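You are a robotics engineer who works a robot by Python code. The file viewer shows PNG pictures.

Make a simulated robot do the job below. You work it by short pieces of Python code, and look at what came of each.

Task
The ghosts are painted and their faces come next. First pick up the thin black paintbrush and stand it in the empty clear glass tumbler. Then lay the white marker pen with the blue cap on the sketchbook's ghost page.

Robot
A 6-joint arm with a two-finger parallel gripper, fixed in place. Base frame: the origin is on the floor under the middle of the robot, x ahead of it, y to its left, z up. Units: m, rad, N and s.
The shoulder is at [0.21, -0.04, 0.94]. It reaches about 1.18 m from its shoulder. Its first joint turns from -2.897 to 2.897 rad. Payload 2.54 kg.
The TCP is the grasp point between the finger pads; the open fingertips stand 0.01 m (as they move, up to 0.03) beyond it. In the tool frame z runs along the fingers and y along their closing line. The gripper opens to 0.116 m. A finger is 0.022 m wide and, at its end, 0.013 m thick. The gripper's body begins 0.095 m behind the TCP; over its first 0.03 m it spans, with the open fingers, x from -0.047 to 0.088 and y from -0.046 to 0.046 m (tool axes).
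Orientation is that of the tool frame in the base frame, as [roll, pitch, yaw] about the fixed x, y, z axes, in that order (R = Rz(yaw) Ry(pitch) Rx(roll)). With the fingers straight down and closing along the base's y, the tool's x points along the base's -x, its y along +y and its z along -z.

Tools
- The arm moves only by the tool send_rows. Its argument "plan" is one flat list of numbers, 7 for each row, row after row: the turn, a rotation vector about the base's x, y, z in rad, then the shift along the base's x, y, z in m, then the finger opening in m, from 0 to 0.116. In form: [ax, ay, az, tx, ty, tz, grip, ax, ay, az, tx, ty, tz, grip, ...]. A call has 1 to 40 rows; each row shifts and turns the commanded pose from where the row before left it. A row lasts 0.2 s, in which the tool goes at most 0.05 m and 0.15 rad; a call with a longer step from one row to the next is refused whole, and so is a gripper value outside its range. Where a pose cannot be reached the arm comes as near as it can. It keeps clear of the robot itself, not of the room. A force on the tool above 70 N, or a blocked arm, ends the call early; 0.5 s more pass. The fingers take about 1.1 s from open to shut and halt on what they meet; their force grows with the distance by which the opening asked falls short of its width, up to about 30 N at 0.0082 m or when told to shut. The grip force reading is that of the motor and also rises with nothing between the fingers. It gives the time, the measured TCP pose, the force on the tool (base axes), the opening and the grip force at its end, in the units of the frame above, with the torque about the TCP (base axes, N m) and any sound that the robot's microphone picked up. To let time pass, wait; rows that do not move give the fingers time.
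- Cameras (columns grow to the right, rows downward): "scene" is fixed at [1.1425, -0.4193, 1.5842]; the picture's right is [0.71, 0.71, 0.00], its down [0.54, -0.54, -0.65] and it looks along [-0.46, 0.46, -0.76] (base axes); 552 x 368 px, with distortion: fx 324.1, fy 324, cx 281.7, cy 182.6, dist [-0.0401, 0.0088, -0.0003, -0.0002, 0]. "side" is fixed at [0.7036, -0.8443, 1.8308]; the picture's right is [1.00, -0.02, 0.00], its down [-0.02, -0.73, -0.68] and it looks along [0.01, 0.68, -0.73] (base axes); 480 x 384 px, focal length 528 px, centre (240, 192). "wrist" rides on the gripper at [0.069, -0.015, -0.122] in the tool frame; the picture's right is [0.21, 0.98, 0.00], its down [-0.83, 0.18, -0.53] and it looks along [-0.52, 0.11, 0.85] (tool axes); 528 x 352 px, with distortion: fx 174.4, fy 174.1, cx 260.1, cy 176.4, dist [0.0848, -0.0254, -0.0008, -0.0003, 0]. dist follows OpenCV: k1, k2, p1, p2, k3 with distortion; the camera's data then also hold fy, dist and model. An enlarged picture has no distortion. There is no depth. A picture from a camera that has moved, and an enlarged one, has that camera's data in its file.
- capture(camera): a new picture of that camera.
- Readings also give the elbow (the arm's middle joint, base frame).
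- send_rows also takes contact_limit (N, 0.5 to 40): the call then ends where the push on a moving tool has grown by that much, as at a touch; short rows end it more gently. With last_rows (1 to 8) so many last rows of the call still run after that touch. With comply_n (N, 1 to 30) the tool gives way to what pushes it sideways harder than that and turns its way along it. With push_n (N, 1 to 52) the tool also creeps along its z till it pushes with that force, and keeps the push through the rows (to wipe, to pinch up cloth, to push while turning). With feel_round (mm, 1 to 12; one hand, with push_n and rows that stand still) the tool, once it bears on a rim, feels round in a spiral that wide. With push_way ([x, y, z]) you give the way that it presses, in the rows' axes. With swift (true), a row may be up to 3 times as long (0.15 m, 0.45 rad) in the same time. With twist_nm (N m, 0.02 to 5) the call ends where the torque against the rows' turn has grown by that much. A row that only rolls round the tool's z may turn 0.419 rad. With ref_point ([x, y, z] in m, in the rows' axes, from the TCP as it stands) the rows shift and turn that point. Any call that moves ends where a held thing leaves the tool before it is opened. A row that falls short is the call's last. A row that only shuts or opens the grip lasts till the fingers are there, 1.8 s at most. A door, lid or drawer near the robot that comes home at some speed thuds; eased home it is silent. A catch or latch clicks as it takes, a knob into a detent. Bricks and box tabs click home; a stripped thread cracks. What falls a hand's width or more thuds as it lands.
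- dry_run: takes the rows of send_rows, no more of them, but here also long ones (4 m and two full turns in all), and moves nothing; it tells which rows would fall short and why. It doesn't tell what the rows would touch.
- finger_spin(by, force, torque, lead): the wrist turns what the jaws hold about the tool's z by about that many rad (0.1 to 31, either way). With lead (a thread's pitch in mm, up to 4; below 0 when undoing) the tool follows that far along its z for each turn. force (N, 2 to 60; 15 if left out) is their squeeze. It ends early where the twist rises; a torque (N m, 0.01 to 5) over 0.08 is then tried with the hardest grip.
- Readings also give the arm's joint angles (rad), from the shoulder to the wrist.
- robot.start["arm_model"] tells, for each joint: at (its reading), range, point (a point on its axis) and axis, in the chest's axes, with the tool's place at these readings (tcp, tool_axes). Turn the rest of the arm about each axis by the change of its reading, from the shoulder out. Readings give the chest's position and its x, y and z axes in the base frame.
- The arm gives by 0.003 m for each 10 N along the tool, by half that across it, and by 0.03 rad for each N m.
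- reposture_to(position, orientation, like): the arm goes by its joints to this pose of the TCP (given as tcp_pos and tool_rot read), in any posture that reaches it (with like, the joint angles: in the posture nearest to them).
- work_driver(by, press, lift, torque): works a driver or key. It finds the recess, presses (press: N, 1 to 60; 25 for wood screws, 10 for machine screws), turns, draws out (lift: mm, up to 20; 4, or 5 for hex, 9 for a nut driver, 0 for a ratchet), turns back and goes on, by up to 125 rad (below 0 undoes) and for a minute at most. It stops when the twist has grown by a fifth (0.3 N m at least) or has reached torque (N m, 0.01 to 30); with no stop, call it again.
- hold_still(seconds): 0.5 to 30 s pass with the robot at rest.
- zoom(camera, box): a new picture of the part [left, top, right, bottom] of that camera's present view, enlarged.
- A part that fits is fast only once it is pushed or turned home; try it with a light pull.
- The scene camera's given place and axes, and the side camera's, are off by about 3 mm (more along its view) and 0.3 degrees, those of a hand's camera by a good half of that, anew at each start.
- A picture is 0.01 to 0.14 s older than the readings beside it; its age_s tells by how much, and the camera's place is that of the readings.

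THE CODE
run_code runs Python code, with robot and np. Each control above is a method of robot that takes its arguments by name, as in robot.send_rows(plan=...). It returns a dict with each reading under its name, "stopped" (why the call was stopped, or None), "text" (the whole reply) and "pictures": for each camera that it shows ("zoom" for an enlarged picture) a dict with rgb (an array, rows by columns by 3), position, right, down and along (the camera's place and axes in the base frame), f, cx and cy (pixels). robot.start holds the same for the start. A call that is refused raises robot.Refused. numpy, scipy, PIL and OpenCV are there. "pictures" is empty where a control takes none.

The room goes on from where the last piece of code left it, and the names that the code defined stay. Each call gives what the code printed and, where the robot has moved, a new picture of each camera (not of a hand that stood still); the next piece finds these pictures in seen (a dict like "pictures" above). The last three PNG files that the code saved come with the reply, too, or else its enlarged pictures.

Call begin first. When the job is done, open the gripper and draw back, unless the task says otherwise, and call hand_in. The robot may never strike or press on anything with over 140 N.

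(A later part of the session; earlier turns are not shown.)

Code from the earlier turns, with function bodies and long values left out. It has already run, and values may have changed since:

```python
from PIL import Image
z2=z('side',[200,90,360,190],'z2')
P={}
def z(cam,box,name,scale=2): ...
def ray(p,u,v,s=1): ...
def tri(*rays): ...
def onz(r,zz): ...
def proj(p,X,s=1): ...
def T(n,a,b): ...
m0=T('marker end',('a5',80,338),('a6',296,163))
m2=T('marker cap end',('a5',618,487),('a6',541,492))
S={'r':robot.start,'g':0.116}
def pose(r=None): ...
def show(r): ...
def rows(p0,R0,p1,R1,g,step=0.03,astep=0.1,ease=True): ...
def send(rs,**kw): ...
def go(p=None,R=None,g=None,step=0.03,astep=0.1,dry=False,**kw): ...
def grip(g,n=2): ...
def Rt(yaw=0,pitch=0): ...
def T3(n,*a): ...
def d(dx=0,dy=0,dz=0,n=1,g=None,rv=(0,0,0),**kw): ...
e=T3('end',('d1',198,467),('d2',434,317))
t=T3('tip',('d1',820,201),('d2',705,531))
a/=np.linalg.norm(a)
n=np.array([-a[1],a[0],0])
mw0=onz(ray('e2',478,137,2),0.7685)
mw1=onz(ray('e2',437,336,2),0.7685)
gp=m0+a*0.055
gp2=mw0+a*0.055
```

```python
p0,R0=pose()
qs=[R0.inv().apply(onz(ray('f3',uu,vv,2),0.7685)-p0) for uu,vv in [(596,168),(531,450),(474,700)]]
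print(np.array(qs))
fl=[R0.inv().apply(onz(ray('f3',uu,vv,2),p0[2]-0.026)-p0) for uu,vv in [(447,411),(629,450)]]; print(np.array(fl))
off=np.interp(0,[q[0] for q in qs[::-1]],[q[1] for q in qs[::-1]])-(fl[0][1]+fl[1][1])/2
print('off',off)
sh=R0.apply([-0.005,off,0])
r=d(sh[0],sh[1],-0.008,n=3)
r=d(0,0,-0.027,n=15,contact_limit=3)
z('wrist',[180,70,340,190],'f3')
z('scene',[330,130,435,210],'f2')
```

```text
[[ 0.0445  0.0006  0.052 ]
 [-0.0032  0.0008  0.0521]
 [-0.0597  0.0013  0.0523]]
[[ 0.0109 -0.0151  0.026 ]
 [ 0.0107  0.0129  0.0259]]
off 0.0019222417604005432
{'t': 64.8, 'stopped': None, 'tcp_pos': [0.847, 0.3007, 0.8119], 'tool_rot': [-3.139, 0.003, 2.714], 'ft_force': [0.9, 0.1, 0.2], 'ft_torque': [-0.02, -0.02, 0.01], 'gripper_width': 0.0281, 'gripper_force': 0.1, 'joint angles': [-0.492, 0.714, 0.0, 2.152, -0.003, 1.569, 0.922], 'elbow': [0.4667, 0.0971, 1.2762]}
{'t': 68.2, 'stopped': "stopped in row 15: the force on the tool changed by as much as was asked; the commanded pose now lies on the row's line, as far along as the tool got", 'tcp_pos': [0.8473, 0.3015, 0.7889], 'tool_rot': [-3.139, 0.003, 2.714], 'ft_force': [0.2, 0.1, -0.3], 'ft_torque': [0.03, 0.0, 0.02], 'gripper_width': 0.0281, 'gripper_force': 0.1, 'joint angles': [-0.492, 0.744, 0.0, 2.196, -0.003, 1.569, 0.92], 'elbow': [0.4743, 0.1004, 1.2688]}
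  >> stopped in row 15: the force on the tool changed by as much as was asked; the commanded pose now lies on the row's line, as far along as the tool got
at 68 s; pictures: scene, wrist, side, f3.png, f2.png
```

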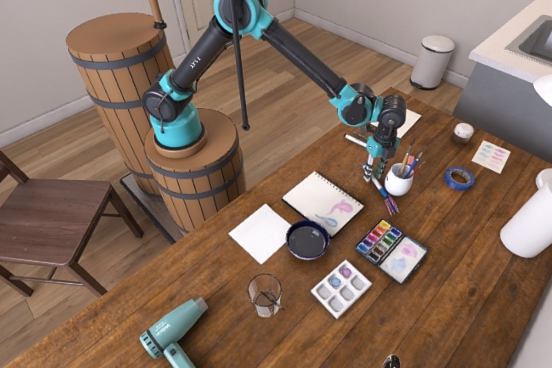

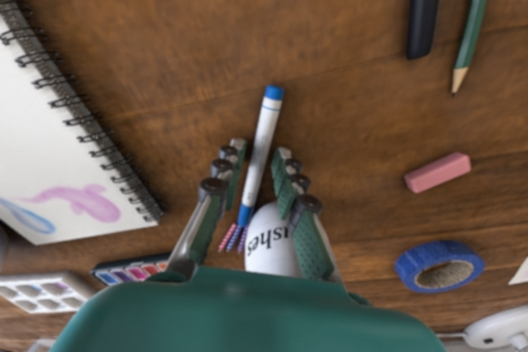

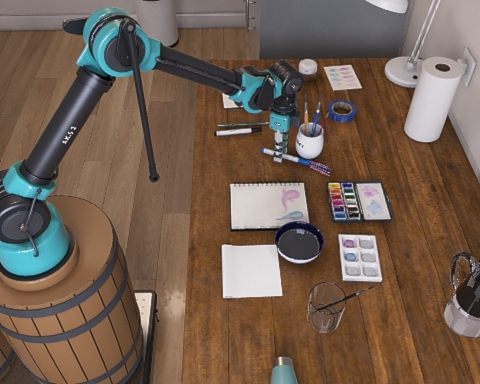

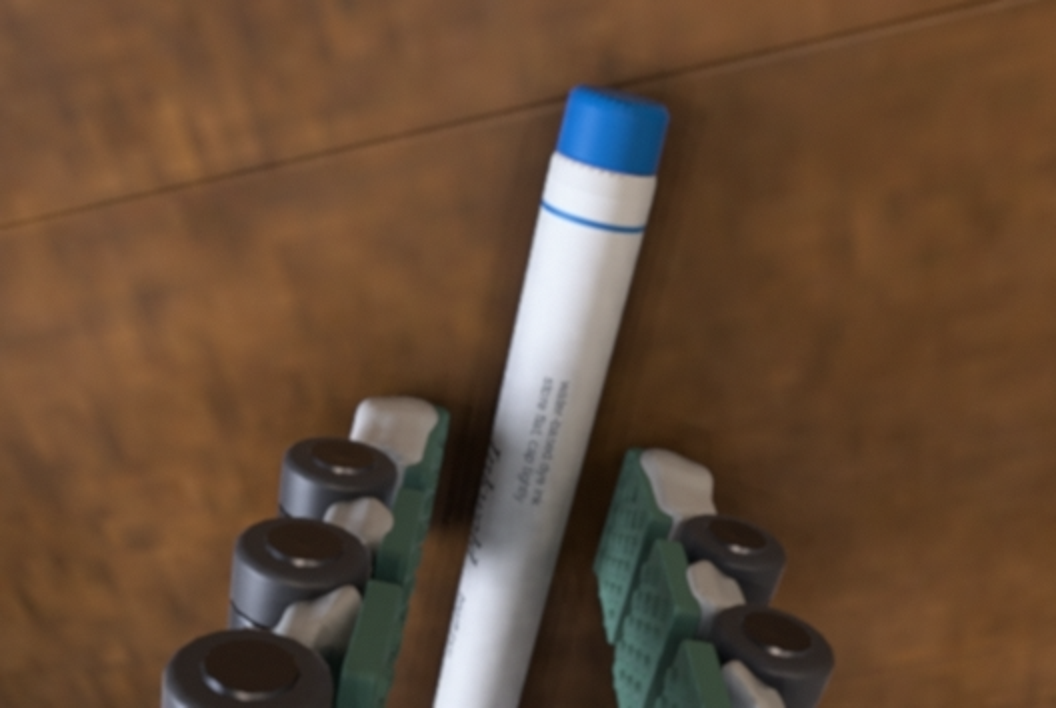

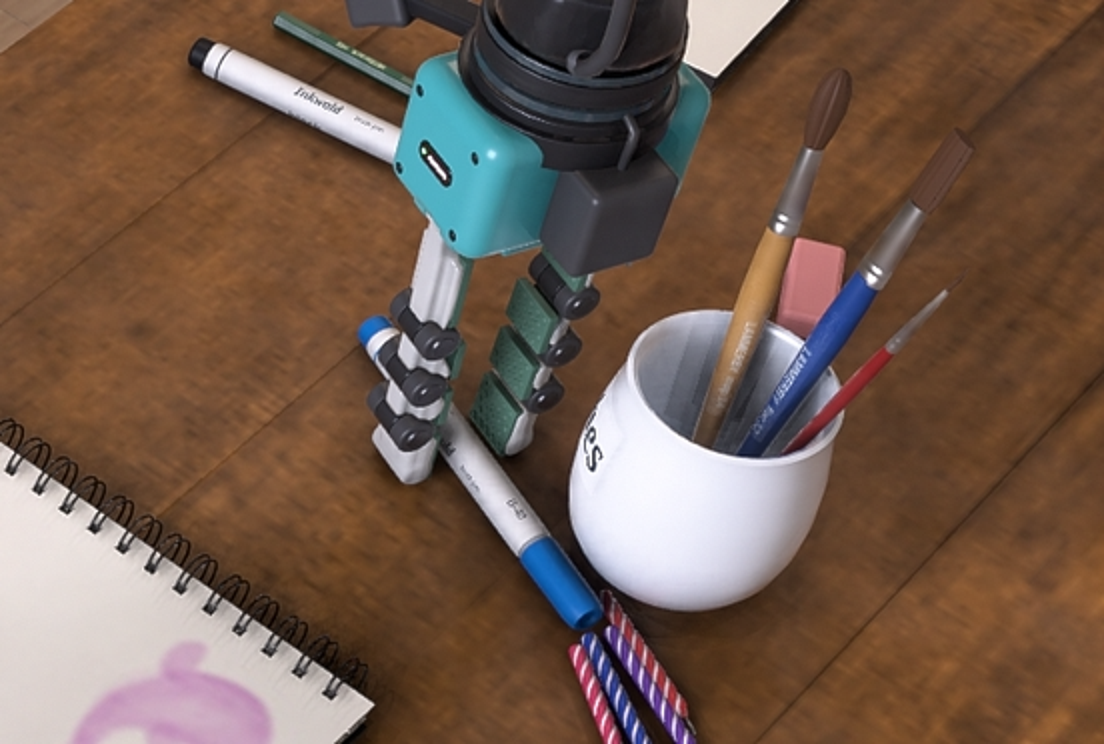

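```python
r=d(0,0,0.0018,n=1)
r=send([[0,0,0,0,0,0,g] for g in (0.02,0.015,0.007,0.007)])
print(r['gripper_width'],r['gripper_force'])
if 0.009<r['gripper_width']<0.017 and r['gripper_force']>5:
    v=-0.012*a+np.array([0,0,0.004]); r=d(*v,n=4)
    v=-0.012*a-0.018*n+np.array([0,0,0.012]); r=d(*v,n=5)
    v=-0.01*a-0.01*n+np.array([0,0,0.05]); r=d(*v,n=5)
z('wrist',[180,70,340,190],'f3')
z('scene',[330,130,435,220],'f2')
z('side',[215,160,325,248],'g1')
```

```text
{'t': 68.7, 'stopped': None, 'tcp_pos': [0.8465, 0.3002, 0.7913], 'tool_rot': [-3.139, 0.003, 2.714], 'ft_force': [-0.5, -0.2, 0.6], 'ft_torque': [0.0, 0.0, -0.03], 'gripper_width': 0.0281, 'gripper_force': 0.0, 'joint angles': [-0.492, 0.742, 0.0, 2.194, -0.003, 1.569, 0.92], 'elbow': [0.4743, 0.1004, 1.2688]}
{'t': 70.8, 'stopped': None, 'tcp_pos': [0.846, 0.3005, 0.7917], 'tool_rot': [3.14, 0.005, 2.714], 'ft_force': [-0.3, 0.9, 1.3], 'ft_torque': [-0.01, -0.05, 0.0], 'gripper_width': 0.0137, 'gripper_force': 17.7, 'joint angles': [-0.492, 0.738, 0.0, 2.196, -0.003, 1.564, 0.92], 'elbow': [0.4752, 0.1038, 1.2706]}
0.0137 17.7
{'t': 72.1, 'stopped': None, 'tcp_pos': [0.8366, 0.3074, 0.7965], 'tool_rot': [3.14, 0.005, 2.714], 'ft_force': [-0.7, 0.9, 0.1], 'ft_torque': [-0.03, 0.0, -0.01], 'gripper_width': 0.0137, 'gripper_force': 17.5, 'joint angles': [-0.506, 0.721, 0.0, 2.199, -0.002, 1.566, 0.934], 'elbow': [0.466, 0.0994, 1.271]}
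{'t': 73.5, 'stopped': None, 'tcp_pos': [0.8179, 0.294, 0.8072], 'tool_rot': [3.14, 0.005, 2.714], 'ft_force': [0.1, -0.6, 0.2], 'ft_torque': [0.04, 0.01, -0.02], 'gripper_width': 0.0137, 'gripper_force': 17.3, 'joint angles': [-0.504, 0.667, 0.0, 2.211, -0.002, 1.564, 0.932], 'elbow': [0.4514, 0.0923, 1.2911]}
{'t': 74.9, 'stopped': None, 'tcp_pos': [0.805, 0.2898, 0.8575], 'tool_rot': [3.138, 0.005, 2.714], 'ft_force': [-0.4, 0.1, 0.3], 'ft_torque': [-0.03, -0.03, 0.02], 'gripper_width': 0.0137, 'gripper_force': 17.4, 'joint angles': [-0.506, 0.576, 0.0, 2.128, -0.002, 1.564, 0.934], 'elbow': [0.423, 0.0762, 1.3144]}
at 75 s; pictures: scene, wrist, side, f3.png, f2.png, g1.png
```

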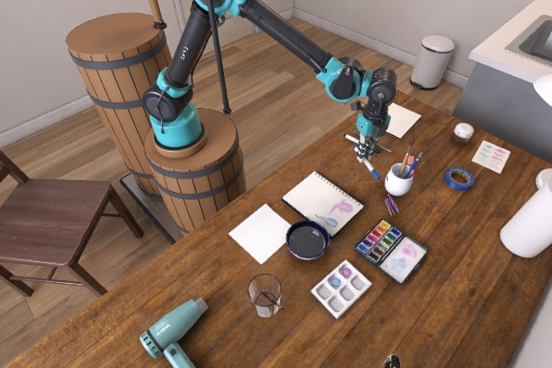

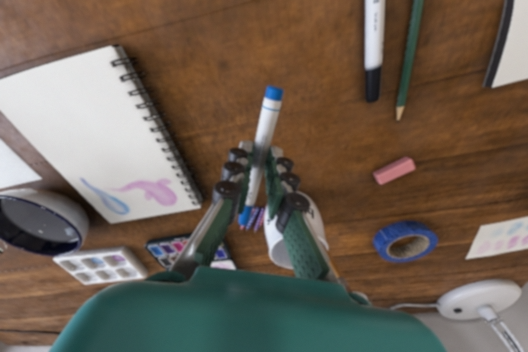

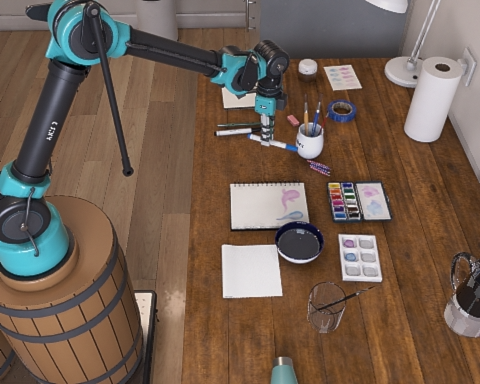

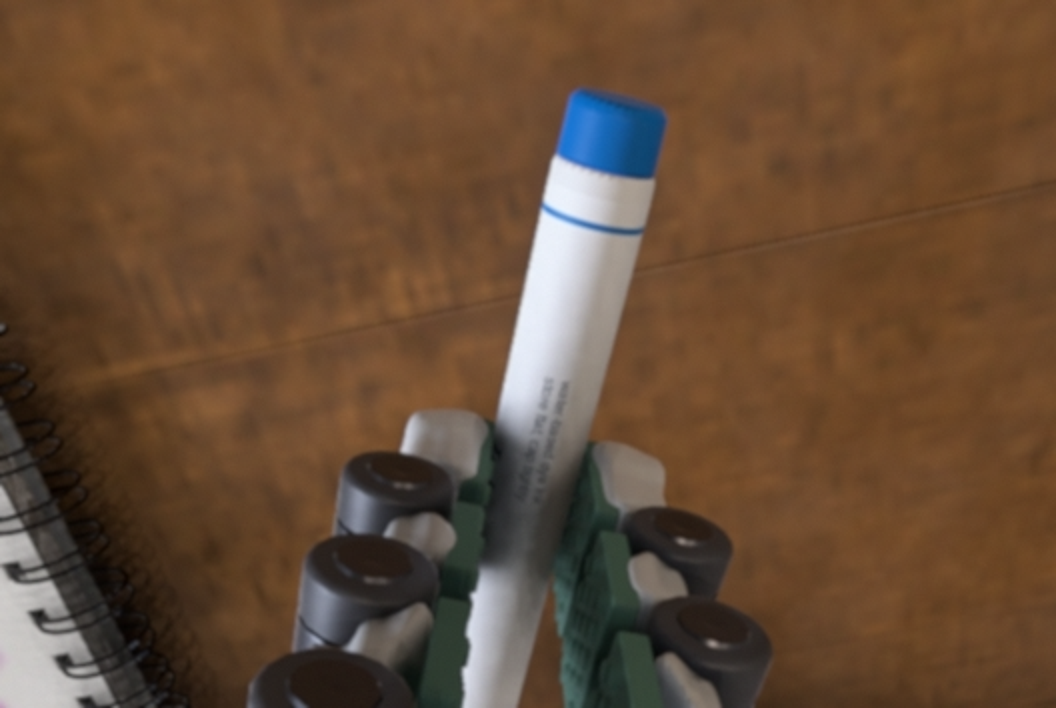

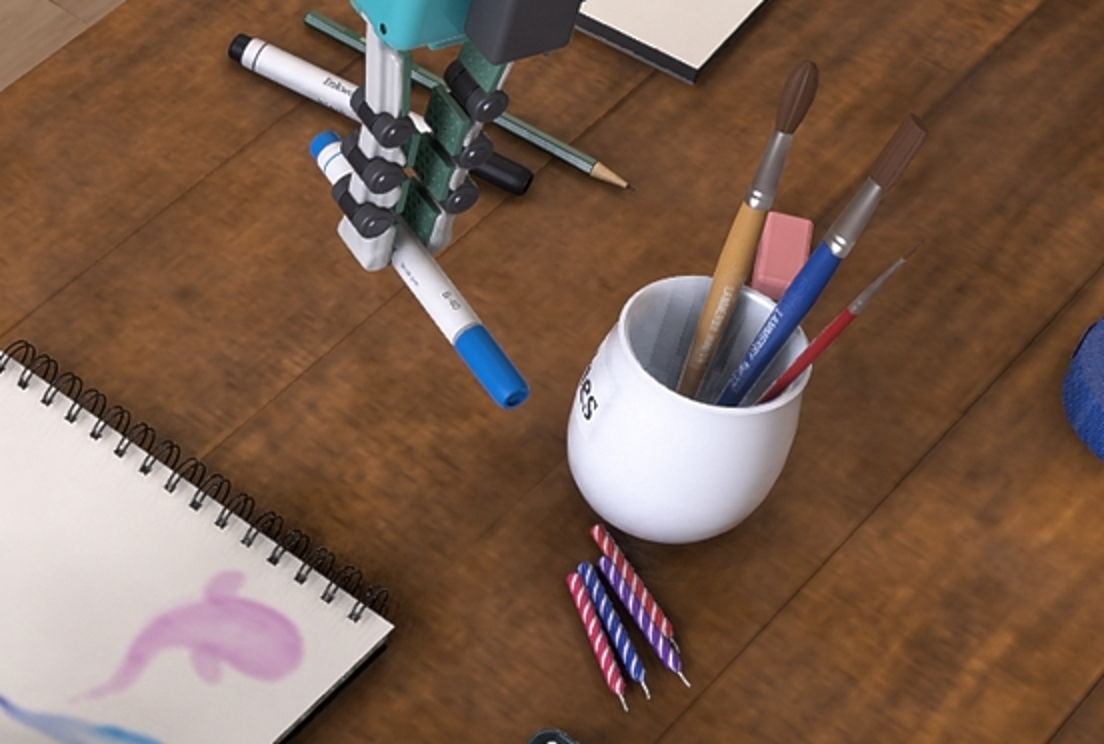

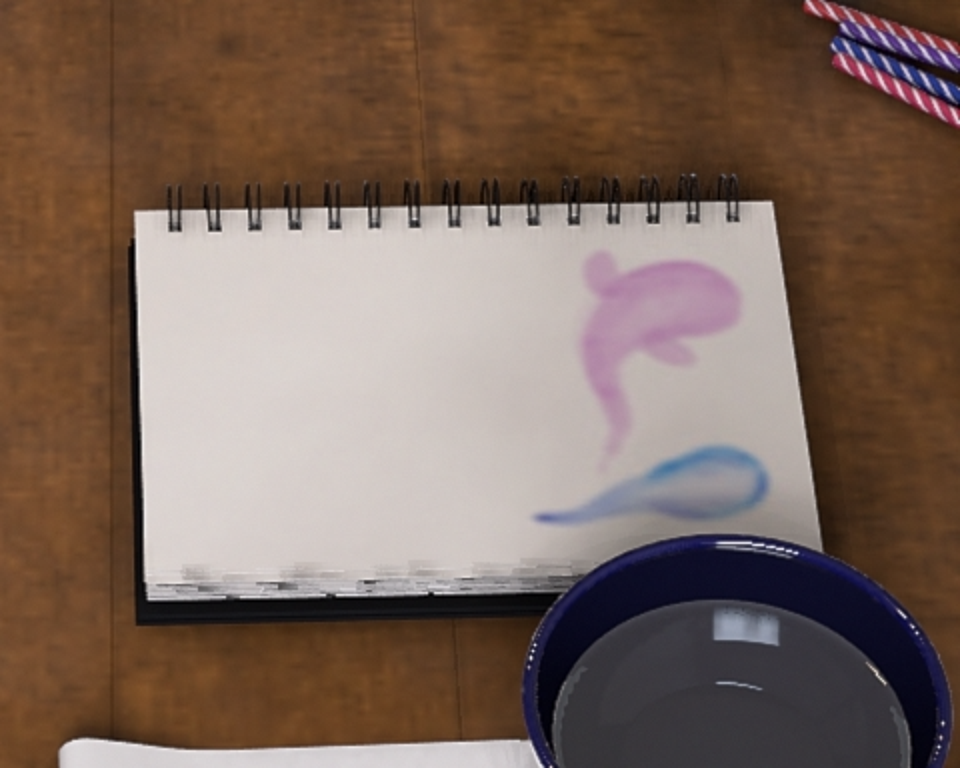

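```python
for uu,vv in [(135,211),(773,201),(147,583),(533,517),(584,268),(582,350),(335,228)]: print(onz(ray('g1',uu,vv,2),0.7755))
r=go([0.775,0.17,0.875],Rt(-5,0),step=0.02,astep=0.07)
r=go([0.762,0.085,0.85],Rt(45,0),step=0.02,astep=0.08)
r=go([0.762,0.085,0.822],Rt(45,0),step=0.008)
z('side',[215,160,325,248],'g1')
z('scene',[262,155,375,245],'g2')
```

```text
[0.6984 0.1769 0.7755]
[0.9023 0.177  0.7755]
[0.7006 0.0236 0.7755]
[0.8166 0.0467 0.7755]
[0.8397 0.1489 0.7755]
[0.8364 0.114  0.7755]
[0.7619 0.168  0.7755]
{'t': 76.8, 'stopped': None, 'tcp_pos': [0.7748, 0.1684, 0.8759], 'tool_rot': [-3.139, -0.005, 3.055], 'ft_force': [1.1, -0.3, 0.3], 'ft_torque': [0.04, 0.01, -0.02], 'gripper_width': 0.0137, 'gripper_force': 17.7, 'joint angles': [-0.354, 0.412, 0.0, 2.18, -0.002, 1.574, 0.443], 'elbow': [0.3758, 0.021, 1.3498]}
{'t': 80.2, 'stopped': None, 'tcp_pos': [0.7614, 0.0861, 0.8484], 'tool_rot': [3.141, 0.005, -2.364], 'ft_force': [-0.5, 0.1, 0.0], 'ft_torque': [-0.01, 0.01, -0.02], 'gripper_width': 0.0137, 'gripper_force': 17.6, 'joint angles': [-0.223, 0.38, 0.0, 2.285, 0.003, 1.567, -0.555], 'elbow': [0.3711, -0.0037, 1.3532]}
{'t': 81.5, 'stopped': None, 'tcp_pos': [0.7622, 0.0855, 0.8229], 'tool_rot': [3.14, 0.004, -2.355], 'ft_force': [0.0, -0.5, -0.1], 'ft_torque': [0.02, 0.0, -0.03], 'gripper_width': 0.0137, 'gripper_force': 17.7, 'joint angles': [-0.222, 0.426, 0.0, 2.347, 0.005, 1.567, -0.567], 'elbow': [0.39, -0.0001, 1.345]}
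at 82 s; pictures: scene, wrist, side, g1.png, g2.png
```

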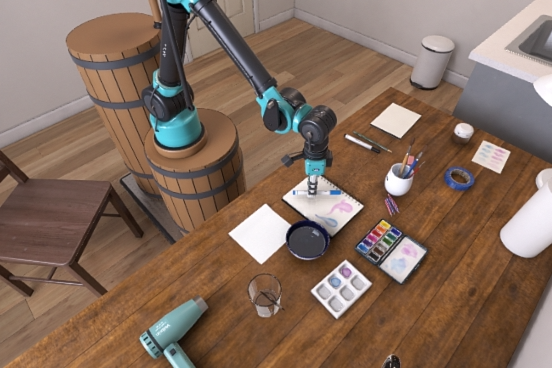

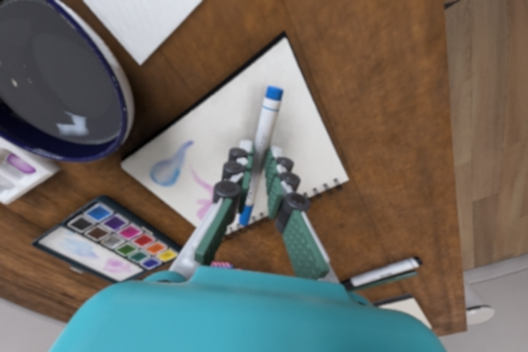

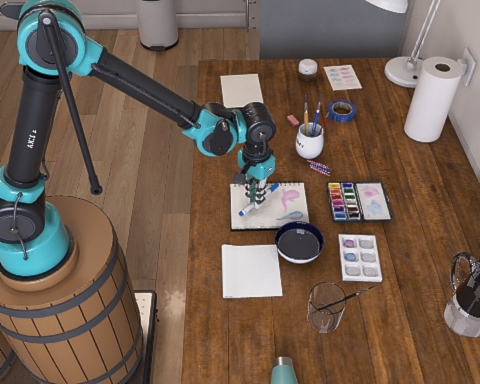

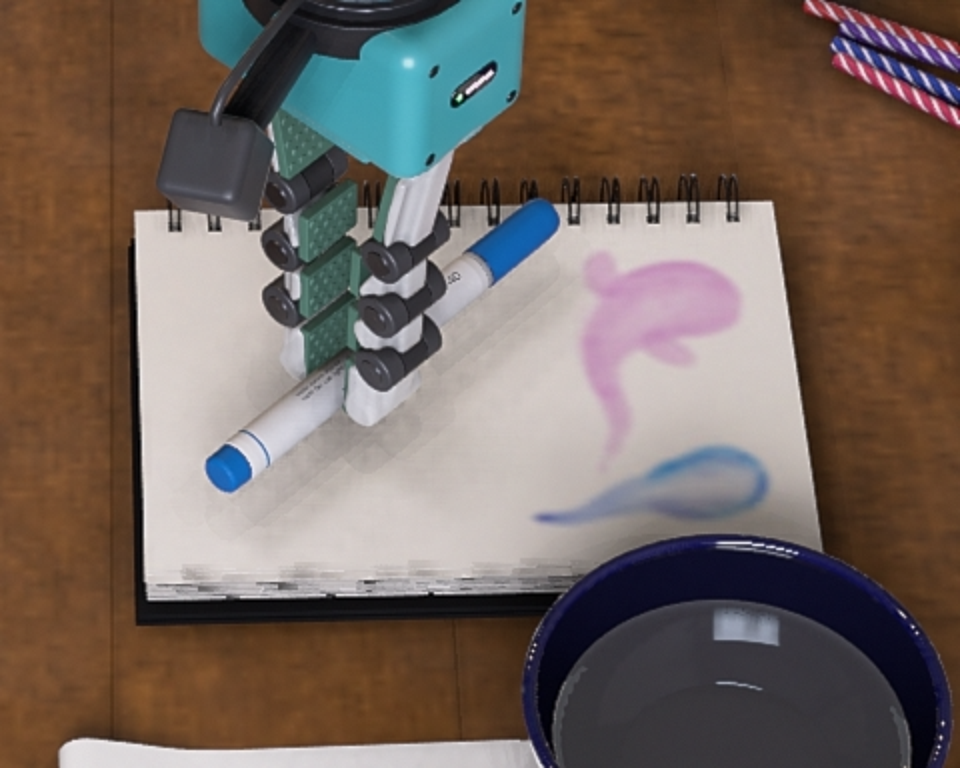

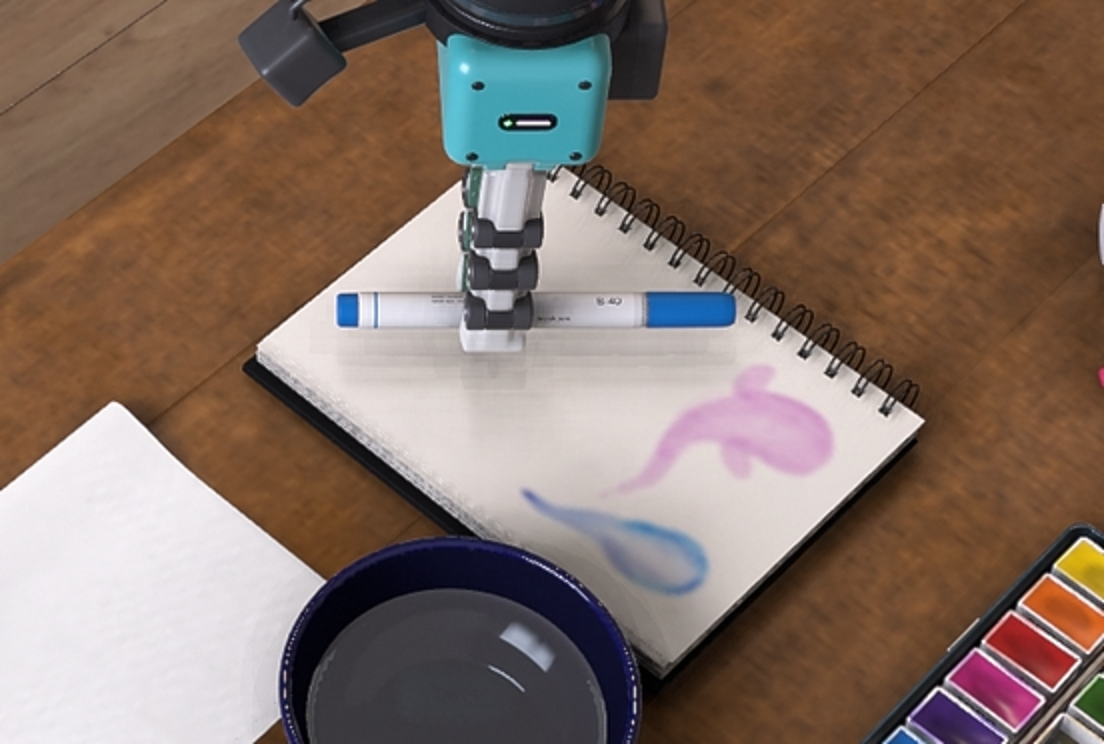

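```python
r=d(0,0,-0.010,n=4,contact_limit=3)
r=d(0,0,-0.012,n=12,contact_limit=2.5)
r=robot.hold_still(seconds=0.8); S['r']=r; show(r)
z('scene',[262,155,375,245],'g2')
```

```text
{'t': 82.8, 'stopped': None, 'tcp_pos': [0.7623, 0.0856, 0.812], 'tool_rot': [3.14, 0.004, -2.355], 'ft_force': [-0.3, 0.2, 0.0], 'ft_torque': [-0.02, 0.02, 0.01], 'gripper_width': 0.0137, 'gripper_force': 17.7, 'joint angles': [-0.222, 0.443, 0.0, 2.372, 0.005, 1.567, -0.567], 'elbow': [0.3975, 0.003, 1.3414]}
{'t': 84.6, 'stopped': "stopped in row 6: the force on the tool changed by as much as was asked; the commanded pose now lies on the row's line, as far along as the tool got", 'tcp_pos': [0.7633, 0.0855, 0.8081], 'tool_rot': [3.14, 0.004, -2.355], 'ft_force': [0.5, -0.4, 1.0], 'ft_torque': [0.04, 0.03, 0.02], 'gripper_width': 0.0137, 'gripper_force': 17.4, 'joint angles': [-0.222, 0.45, 0.0, 2.384, 0.005, 1.566, -0.565], 'elbow': [0.3998, 0.0046, 1.3401]}
  >> stopped in row 6: the force on the tool changed by as much as was asked; the commanded pose now lies on the row's line, as far along as the tool got
{'t': 85.4, 'stopped': None, 'tcp_pos': [0.7633, 0.0856, 0.8085], 'tool_rot': [3.14, 0.0, -2.343], 'ft_force': [-1.2, -0.4, 1.8], 'ft_torque': [0.05, -0.06, 0.01], 'gripper_width': 0.0137, 'gripper_force': 17.4, 'joint angles': [-0.223, 0.452, 0.0, 2.381, 0.002, 1.573, -0.574], 'elbow': [0.4014, 0.0036, 1.3388]}
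at 85 s; pictures: scene, wrist, side, g2.png
```

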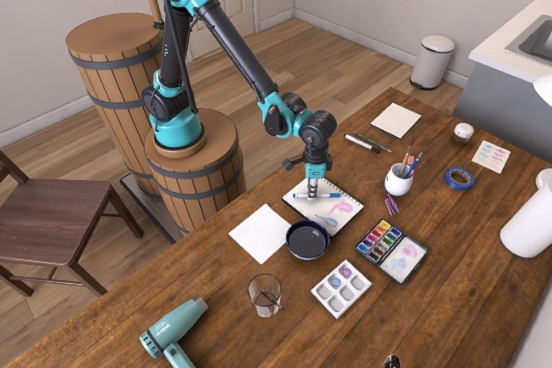

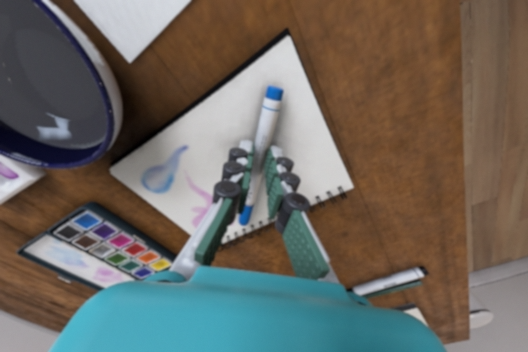

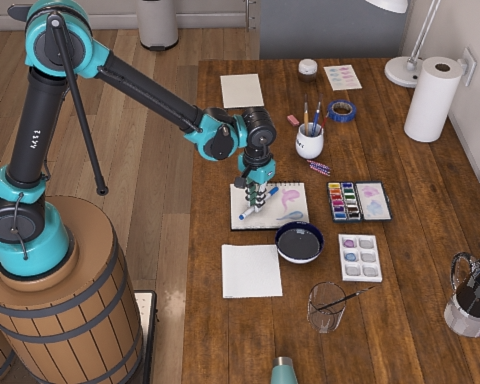

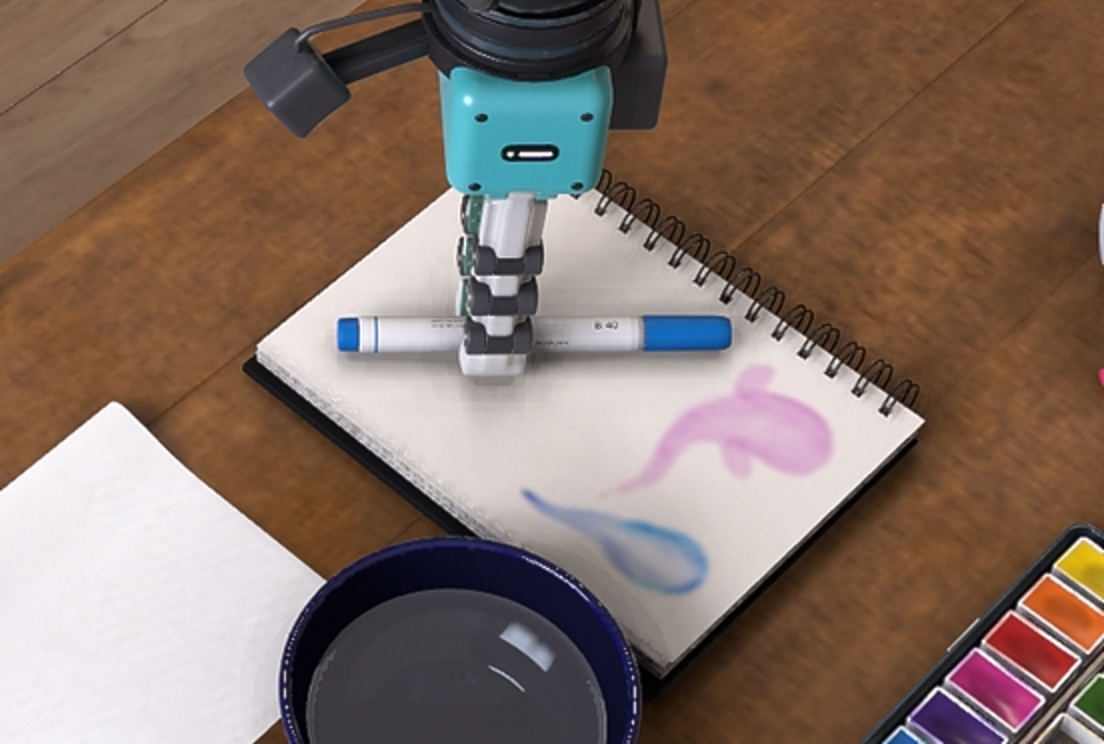

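```python
r=send([[0,0,0,0,0,0,g] for g in (0.012,0.016,0.020)])
r=robot.hold_still(seconds=1.5); S['r']=r; show(r)
r=grip(0.035,1)
r=robot.hold_still(seconds=2); S['r']=r; show(r)
z('scene',[262,155,375,245],'g2')
z('wrist',[180,70,340,190],'f3')
```

```text
{'t': 86.5, 'stopped': None, 'tcp_pos': [0.7633, 0.0855, 0.8086], 'tool_rot': [-3.141, 0.0, -2.351], 'ft_force': [-0.1, -0.5, 0.3], 'ft_torque': [-0.01, -0.01, -0.01], 'gripper_width': 0.0198, 'gripper_force': 0.0, 'joint angles': [-0.223, 0.452, 0.0, 2.382, 0.0, 1.571, -0.565], 'elbow': [0.4003, 0.0029, 1.3411]}
{'t': 88.0, 'stopped': None, 'tcp_pos': [0.7633, 0.0855, 0.8086], 'tool_rot': [-3.141, 0.0, -2.351], 'ft_force': [-0.5, 0.3, 0.0], 'ft_torque': [0.01, -0.01, 0.01], 'gripper_width': 0.0198, 'gripper_force': 0.1, 'joint angles': [-0.223, 0.452, 0.0, 2.382, 0.0, 1.571, -0.567], 'elbow': [0.4003, 0.0029, 1.3411]}
{'t': 89.0, 'stopped': None, 'tcp_pos': [0.7633, 0.0857, 0.8078], 'tool_rot': [-3.141, -0.001, -2.351], 'ft_force': [1.1, 0.8, -1.1], 'ft_torque': [0.03, 0.02, -0.02], 'gripper_width': 0.0353, 'gripper_force': 0.2, 'joint angles': [-0.223, 0.454, 0.0, 2.382, 0.0, 1.571, -0.565], 'elbow': [0.4001, 0.003, 1.3379]}
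{'t': 91.0, 'stopped': None, 'tcp_pos': [0.7633, 0.0857, 0.8078], 'tool_rot': [-3.141, -0.001, -2.351], 'ft_force': [-0.1, 0.5, -0.5], 'ft_torque': [-0.01, 0.02, 0.01], 'gripper_width': 0.0353, 'gripper_force': 0.1, 'joint angles': [-0.223, 0.454, 0.0, 2.382, 0.0, 1.571, -0.565], 'elbow': [0.4001, 0.003, 1.3379]}
at 91 s; pictures: scene, wrist, side, g2.png, f3.png
```

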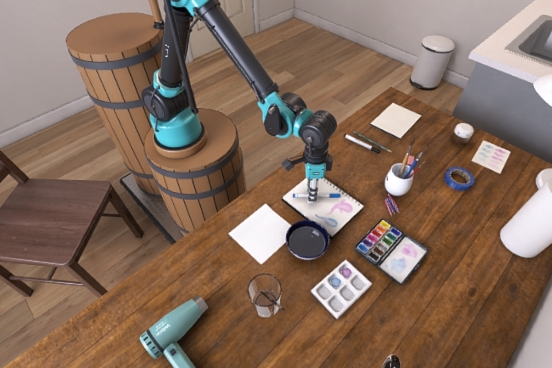

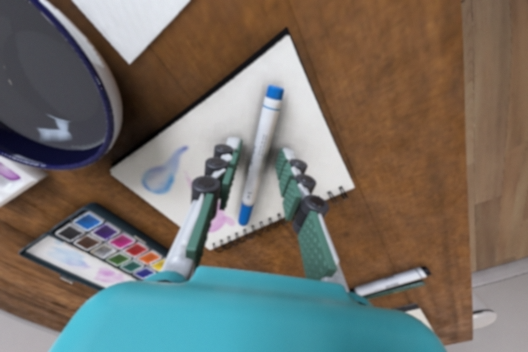

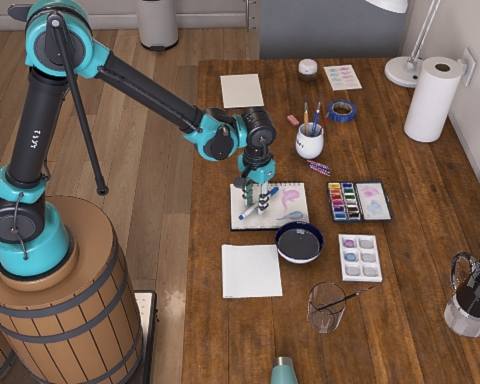

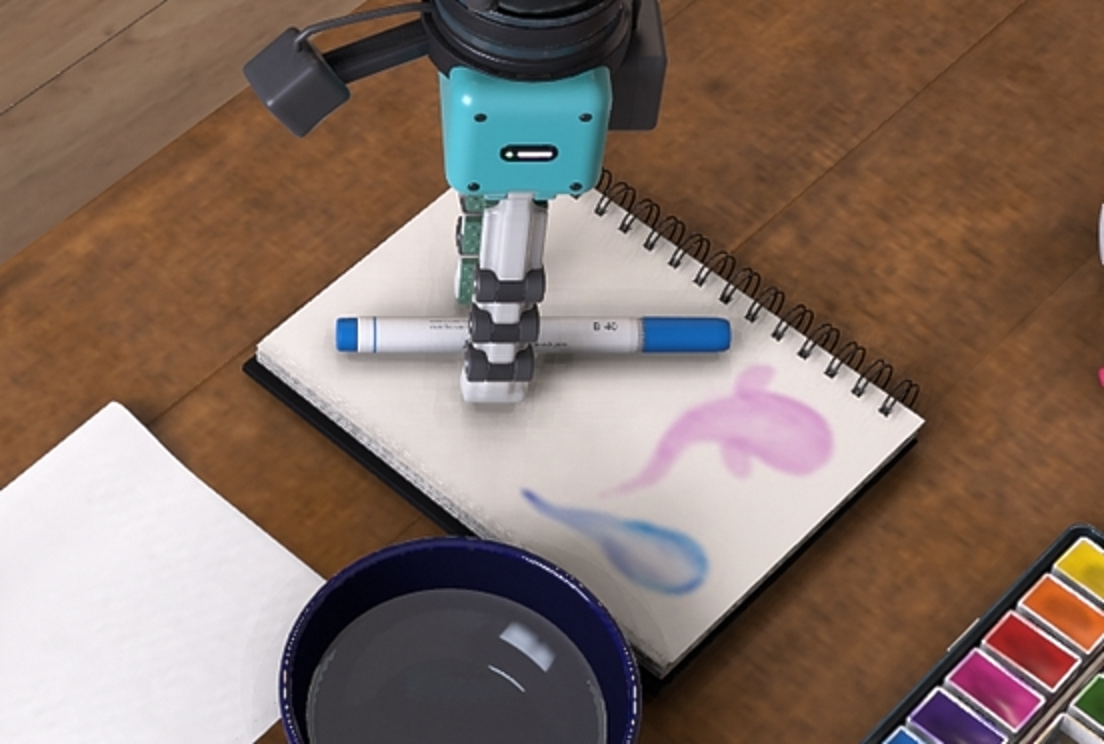

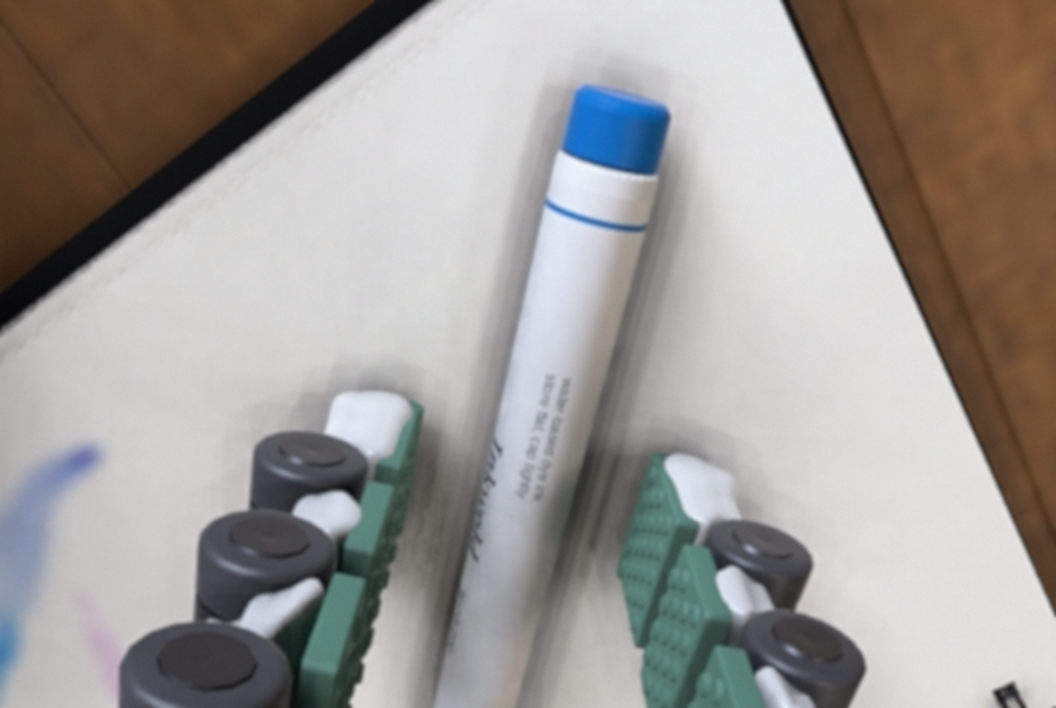

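```python
r=d(0,0,0.04,n=5)
r=d(0,0,0.12,n=5)
r=go([0.52,0.19,1.15],Rt(0,0),0.116,step=0.03)
r=robot.hold_still(seconds=5); S['r']=r; show(r)
z('side',[200,160,400,340],'h1')
z('scene',[220,140,440,330],'h2')
ims=[]
for c in ['side','scene']:
    A=robot.start['pictures'][c]['rgb'].astype(float); B=robot.capture(camera=c)['pictures'][c]['rgb'].astype(float)
    B*=A.mean()/B.mean()
    ims.append(np.clip(np.abs(A-B).max(2)*3,0,255).astype(np.uint8))
H=np.zeros((384,480+552),np.uint8); H[:,:480]=ims[0]; H[:368,480:]=ims[1]
Image.fromarray(H).save('diff.png')
```

```text
{'t': 92.5, 'stopped': None, 'tcp_pos': [0.7629, 0.0859, 0.8466], 'tool_rot': [-3.141, -0.001, -2.351], 'ft_force': [-0.5, 0.0, -0.6], 'ft_torque': [0.0, -0.01, 0.03], 'gripper_width': 0.0353, 'gripper_force': 0.0, 'joint angles': [-0.223, 0.387, 0.0, 2.286, 0.0, 1.571, -0.565], 'elbow': [0.3746, -0.0049, 1.3521]}
{'t': 94.1, 'stopped': None, 'tcp_pos': [0.7634, 0.0862, 0.9686], 'tool_rot': [-3.141, -0.001, -2.351], 'ft_force': [-0.2, -0.1, -0.6], 'ft_torque': [-0.01, -0.05, -0.01], 'gripper_width': 0.0353, 'gripper_force': 0.1, 'joint angles': [-0.223, 0.237, 0.0, 1.983, 0.0, 1.571, -0.565], 'elbow': [0.3143, -0.0186, 1.3752]}
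{'t': 97.0, 'stopped': None, 'tcp_pos': [0.5188, 0.1893, 1.1499], 'tool_rot': [-3.139, -0.001, -3.141], 'ft_force': [0.3, -0.4, 0.1], 'ft_torque': [-0.02, 0.02, 0.05], 'gripper_width': 0.1158, 'gripper_force': 0.2, 'joint angles': [-0.641, -0.251, 0.0, 1.51, -0.003, 1.573, 0.641], 'elbow': [0.1201, -0.1052, 1.3705]}
{'t': 102.0, 'stopped': None, 'tcp_pos': [0.5193, 0.1895, 1.1501], 'tool_rot': [-3.14, -0.002, -3.141], 'ft_force': [0.3, 0.3, -0.3], 'ft_torque': [0.02, -0.02, -0.03], 'gripper_width': 0.1158, 'gripper_force': 0.1, 'joint angles': [-0.637, -0.25, 0.0, 1.51, 0.0, 1.573, 0.637], 'elbow': [0.1211, -0.1034, 1.3703]}
at 102 s; pictures: scene, wrist, side, h1.png, h2.png, diff.png
```

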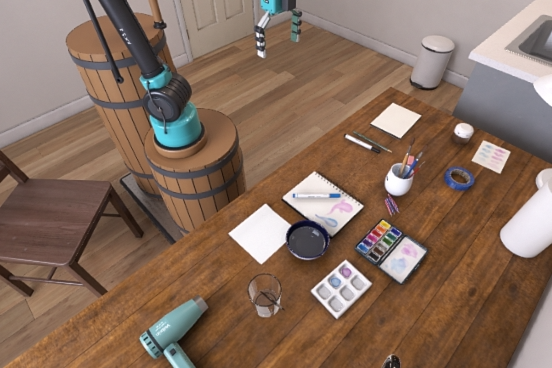

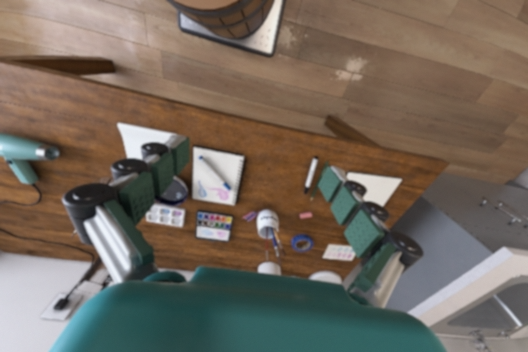

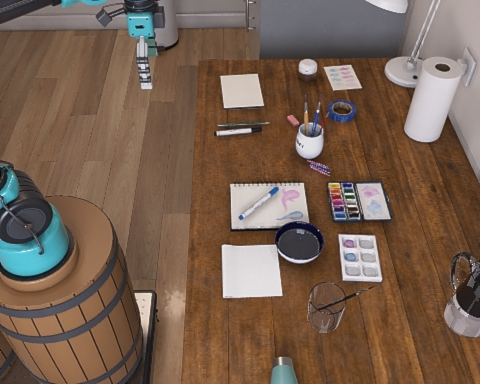

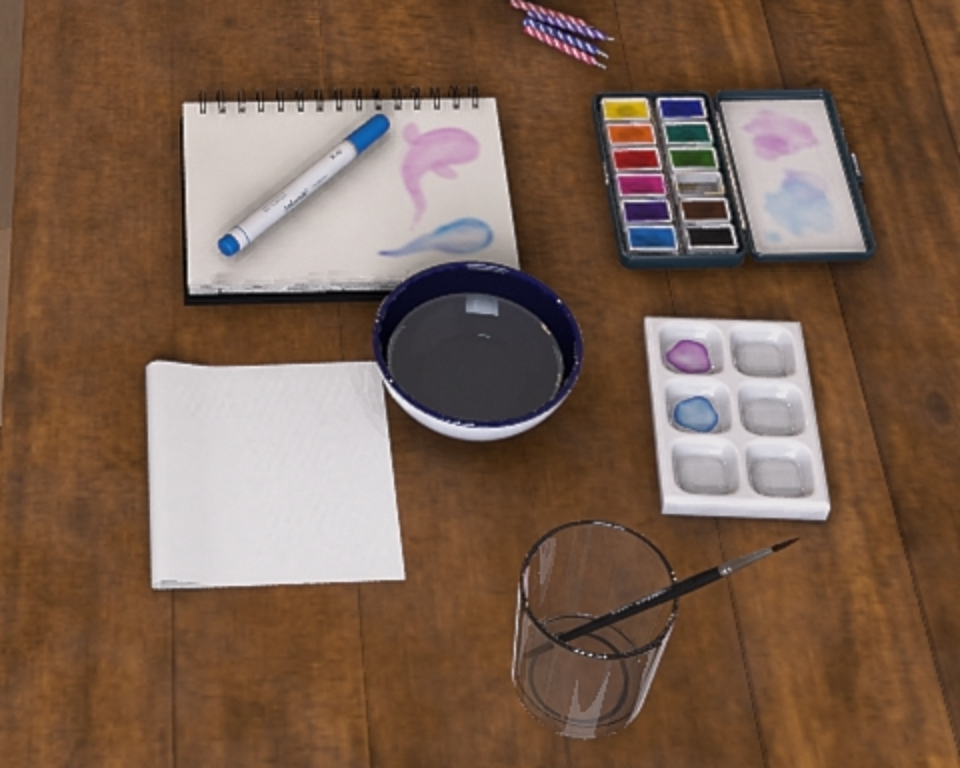

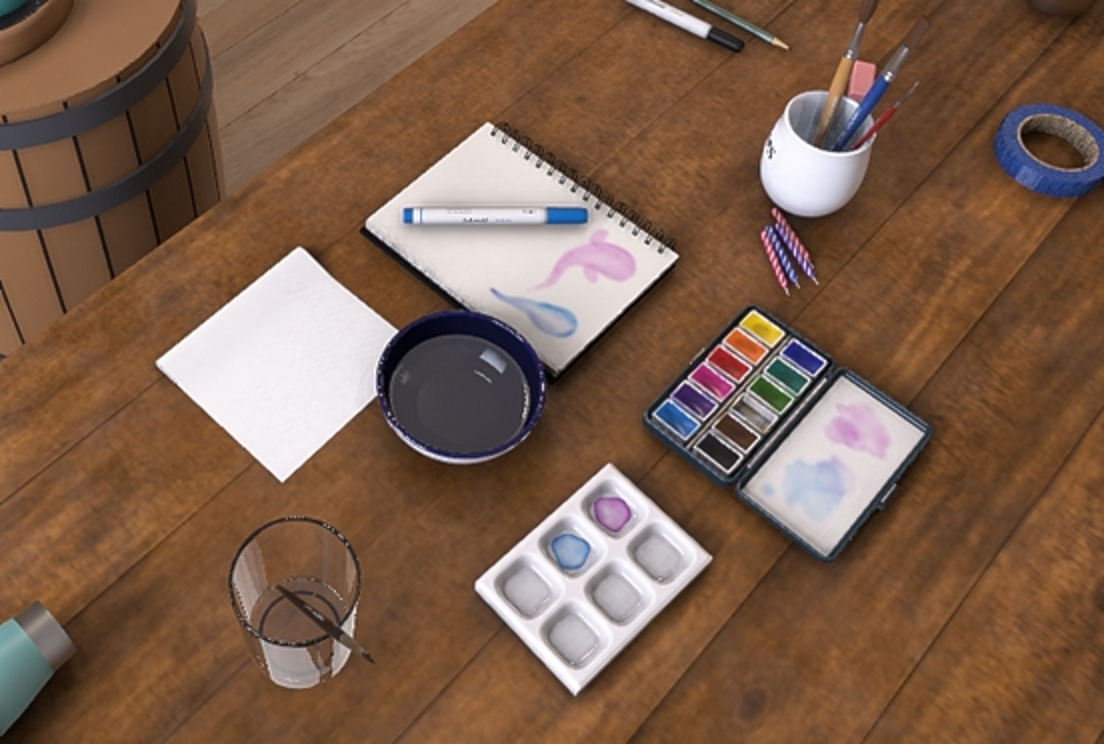

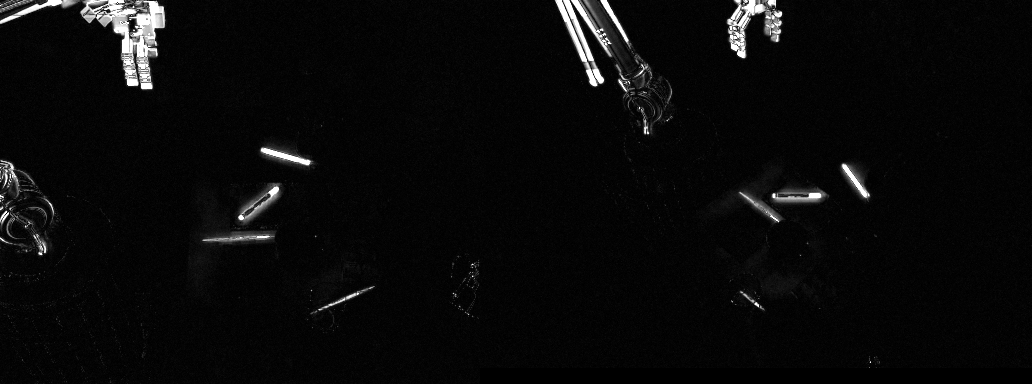

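Request:
hand_in()

```text
Handed in.
```

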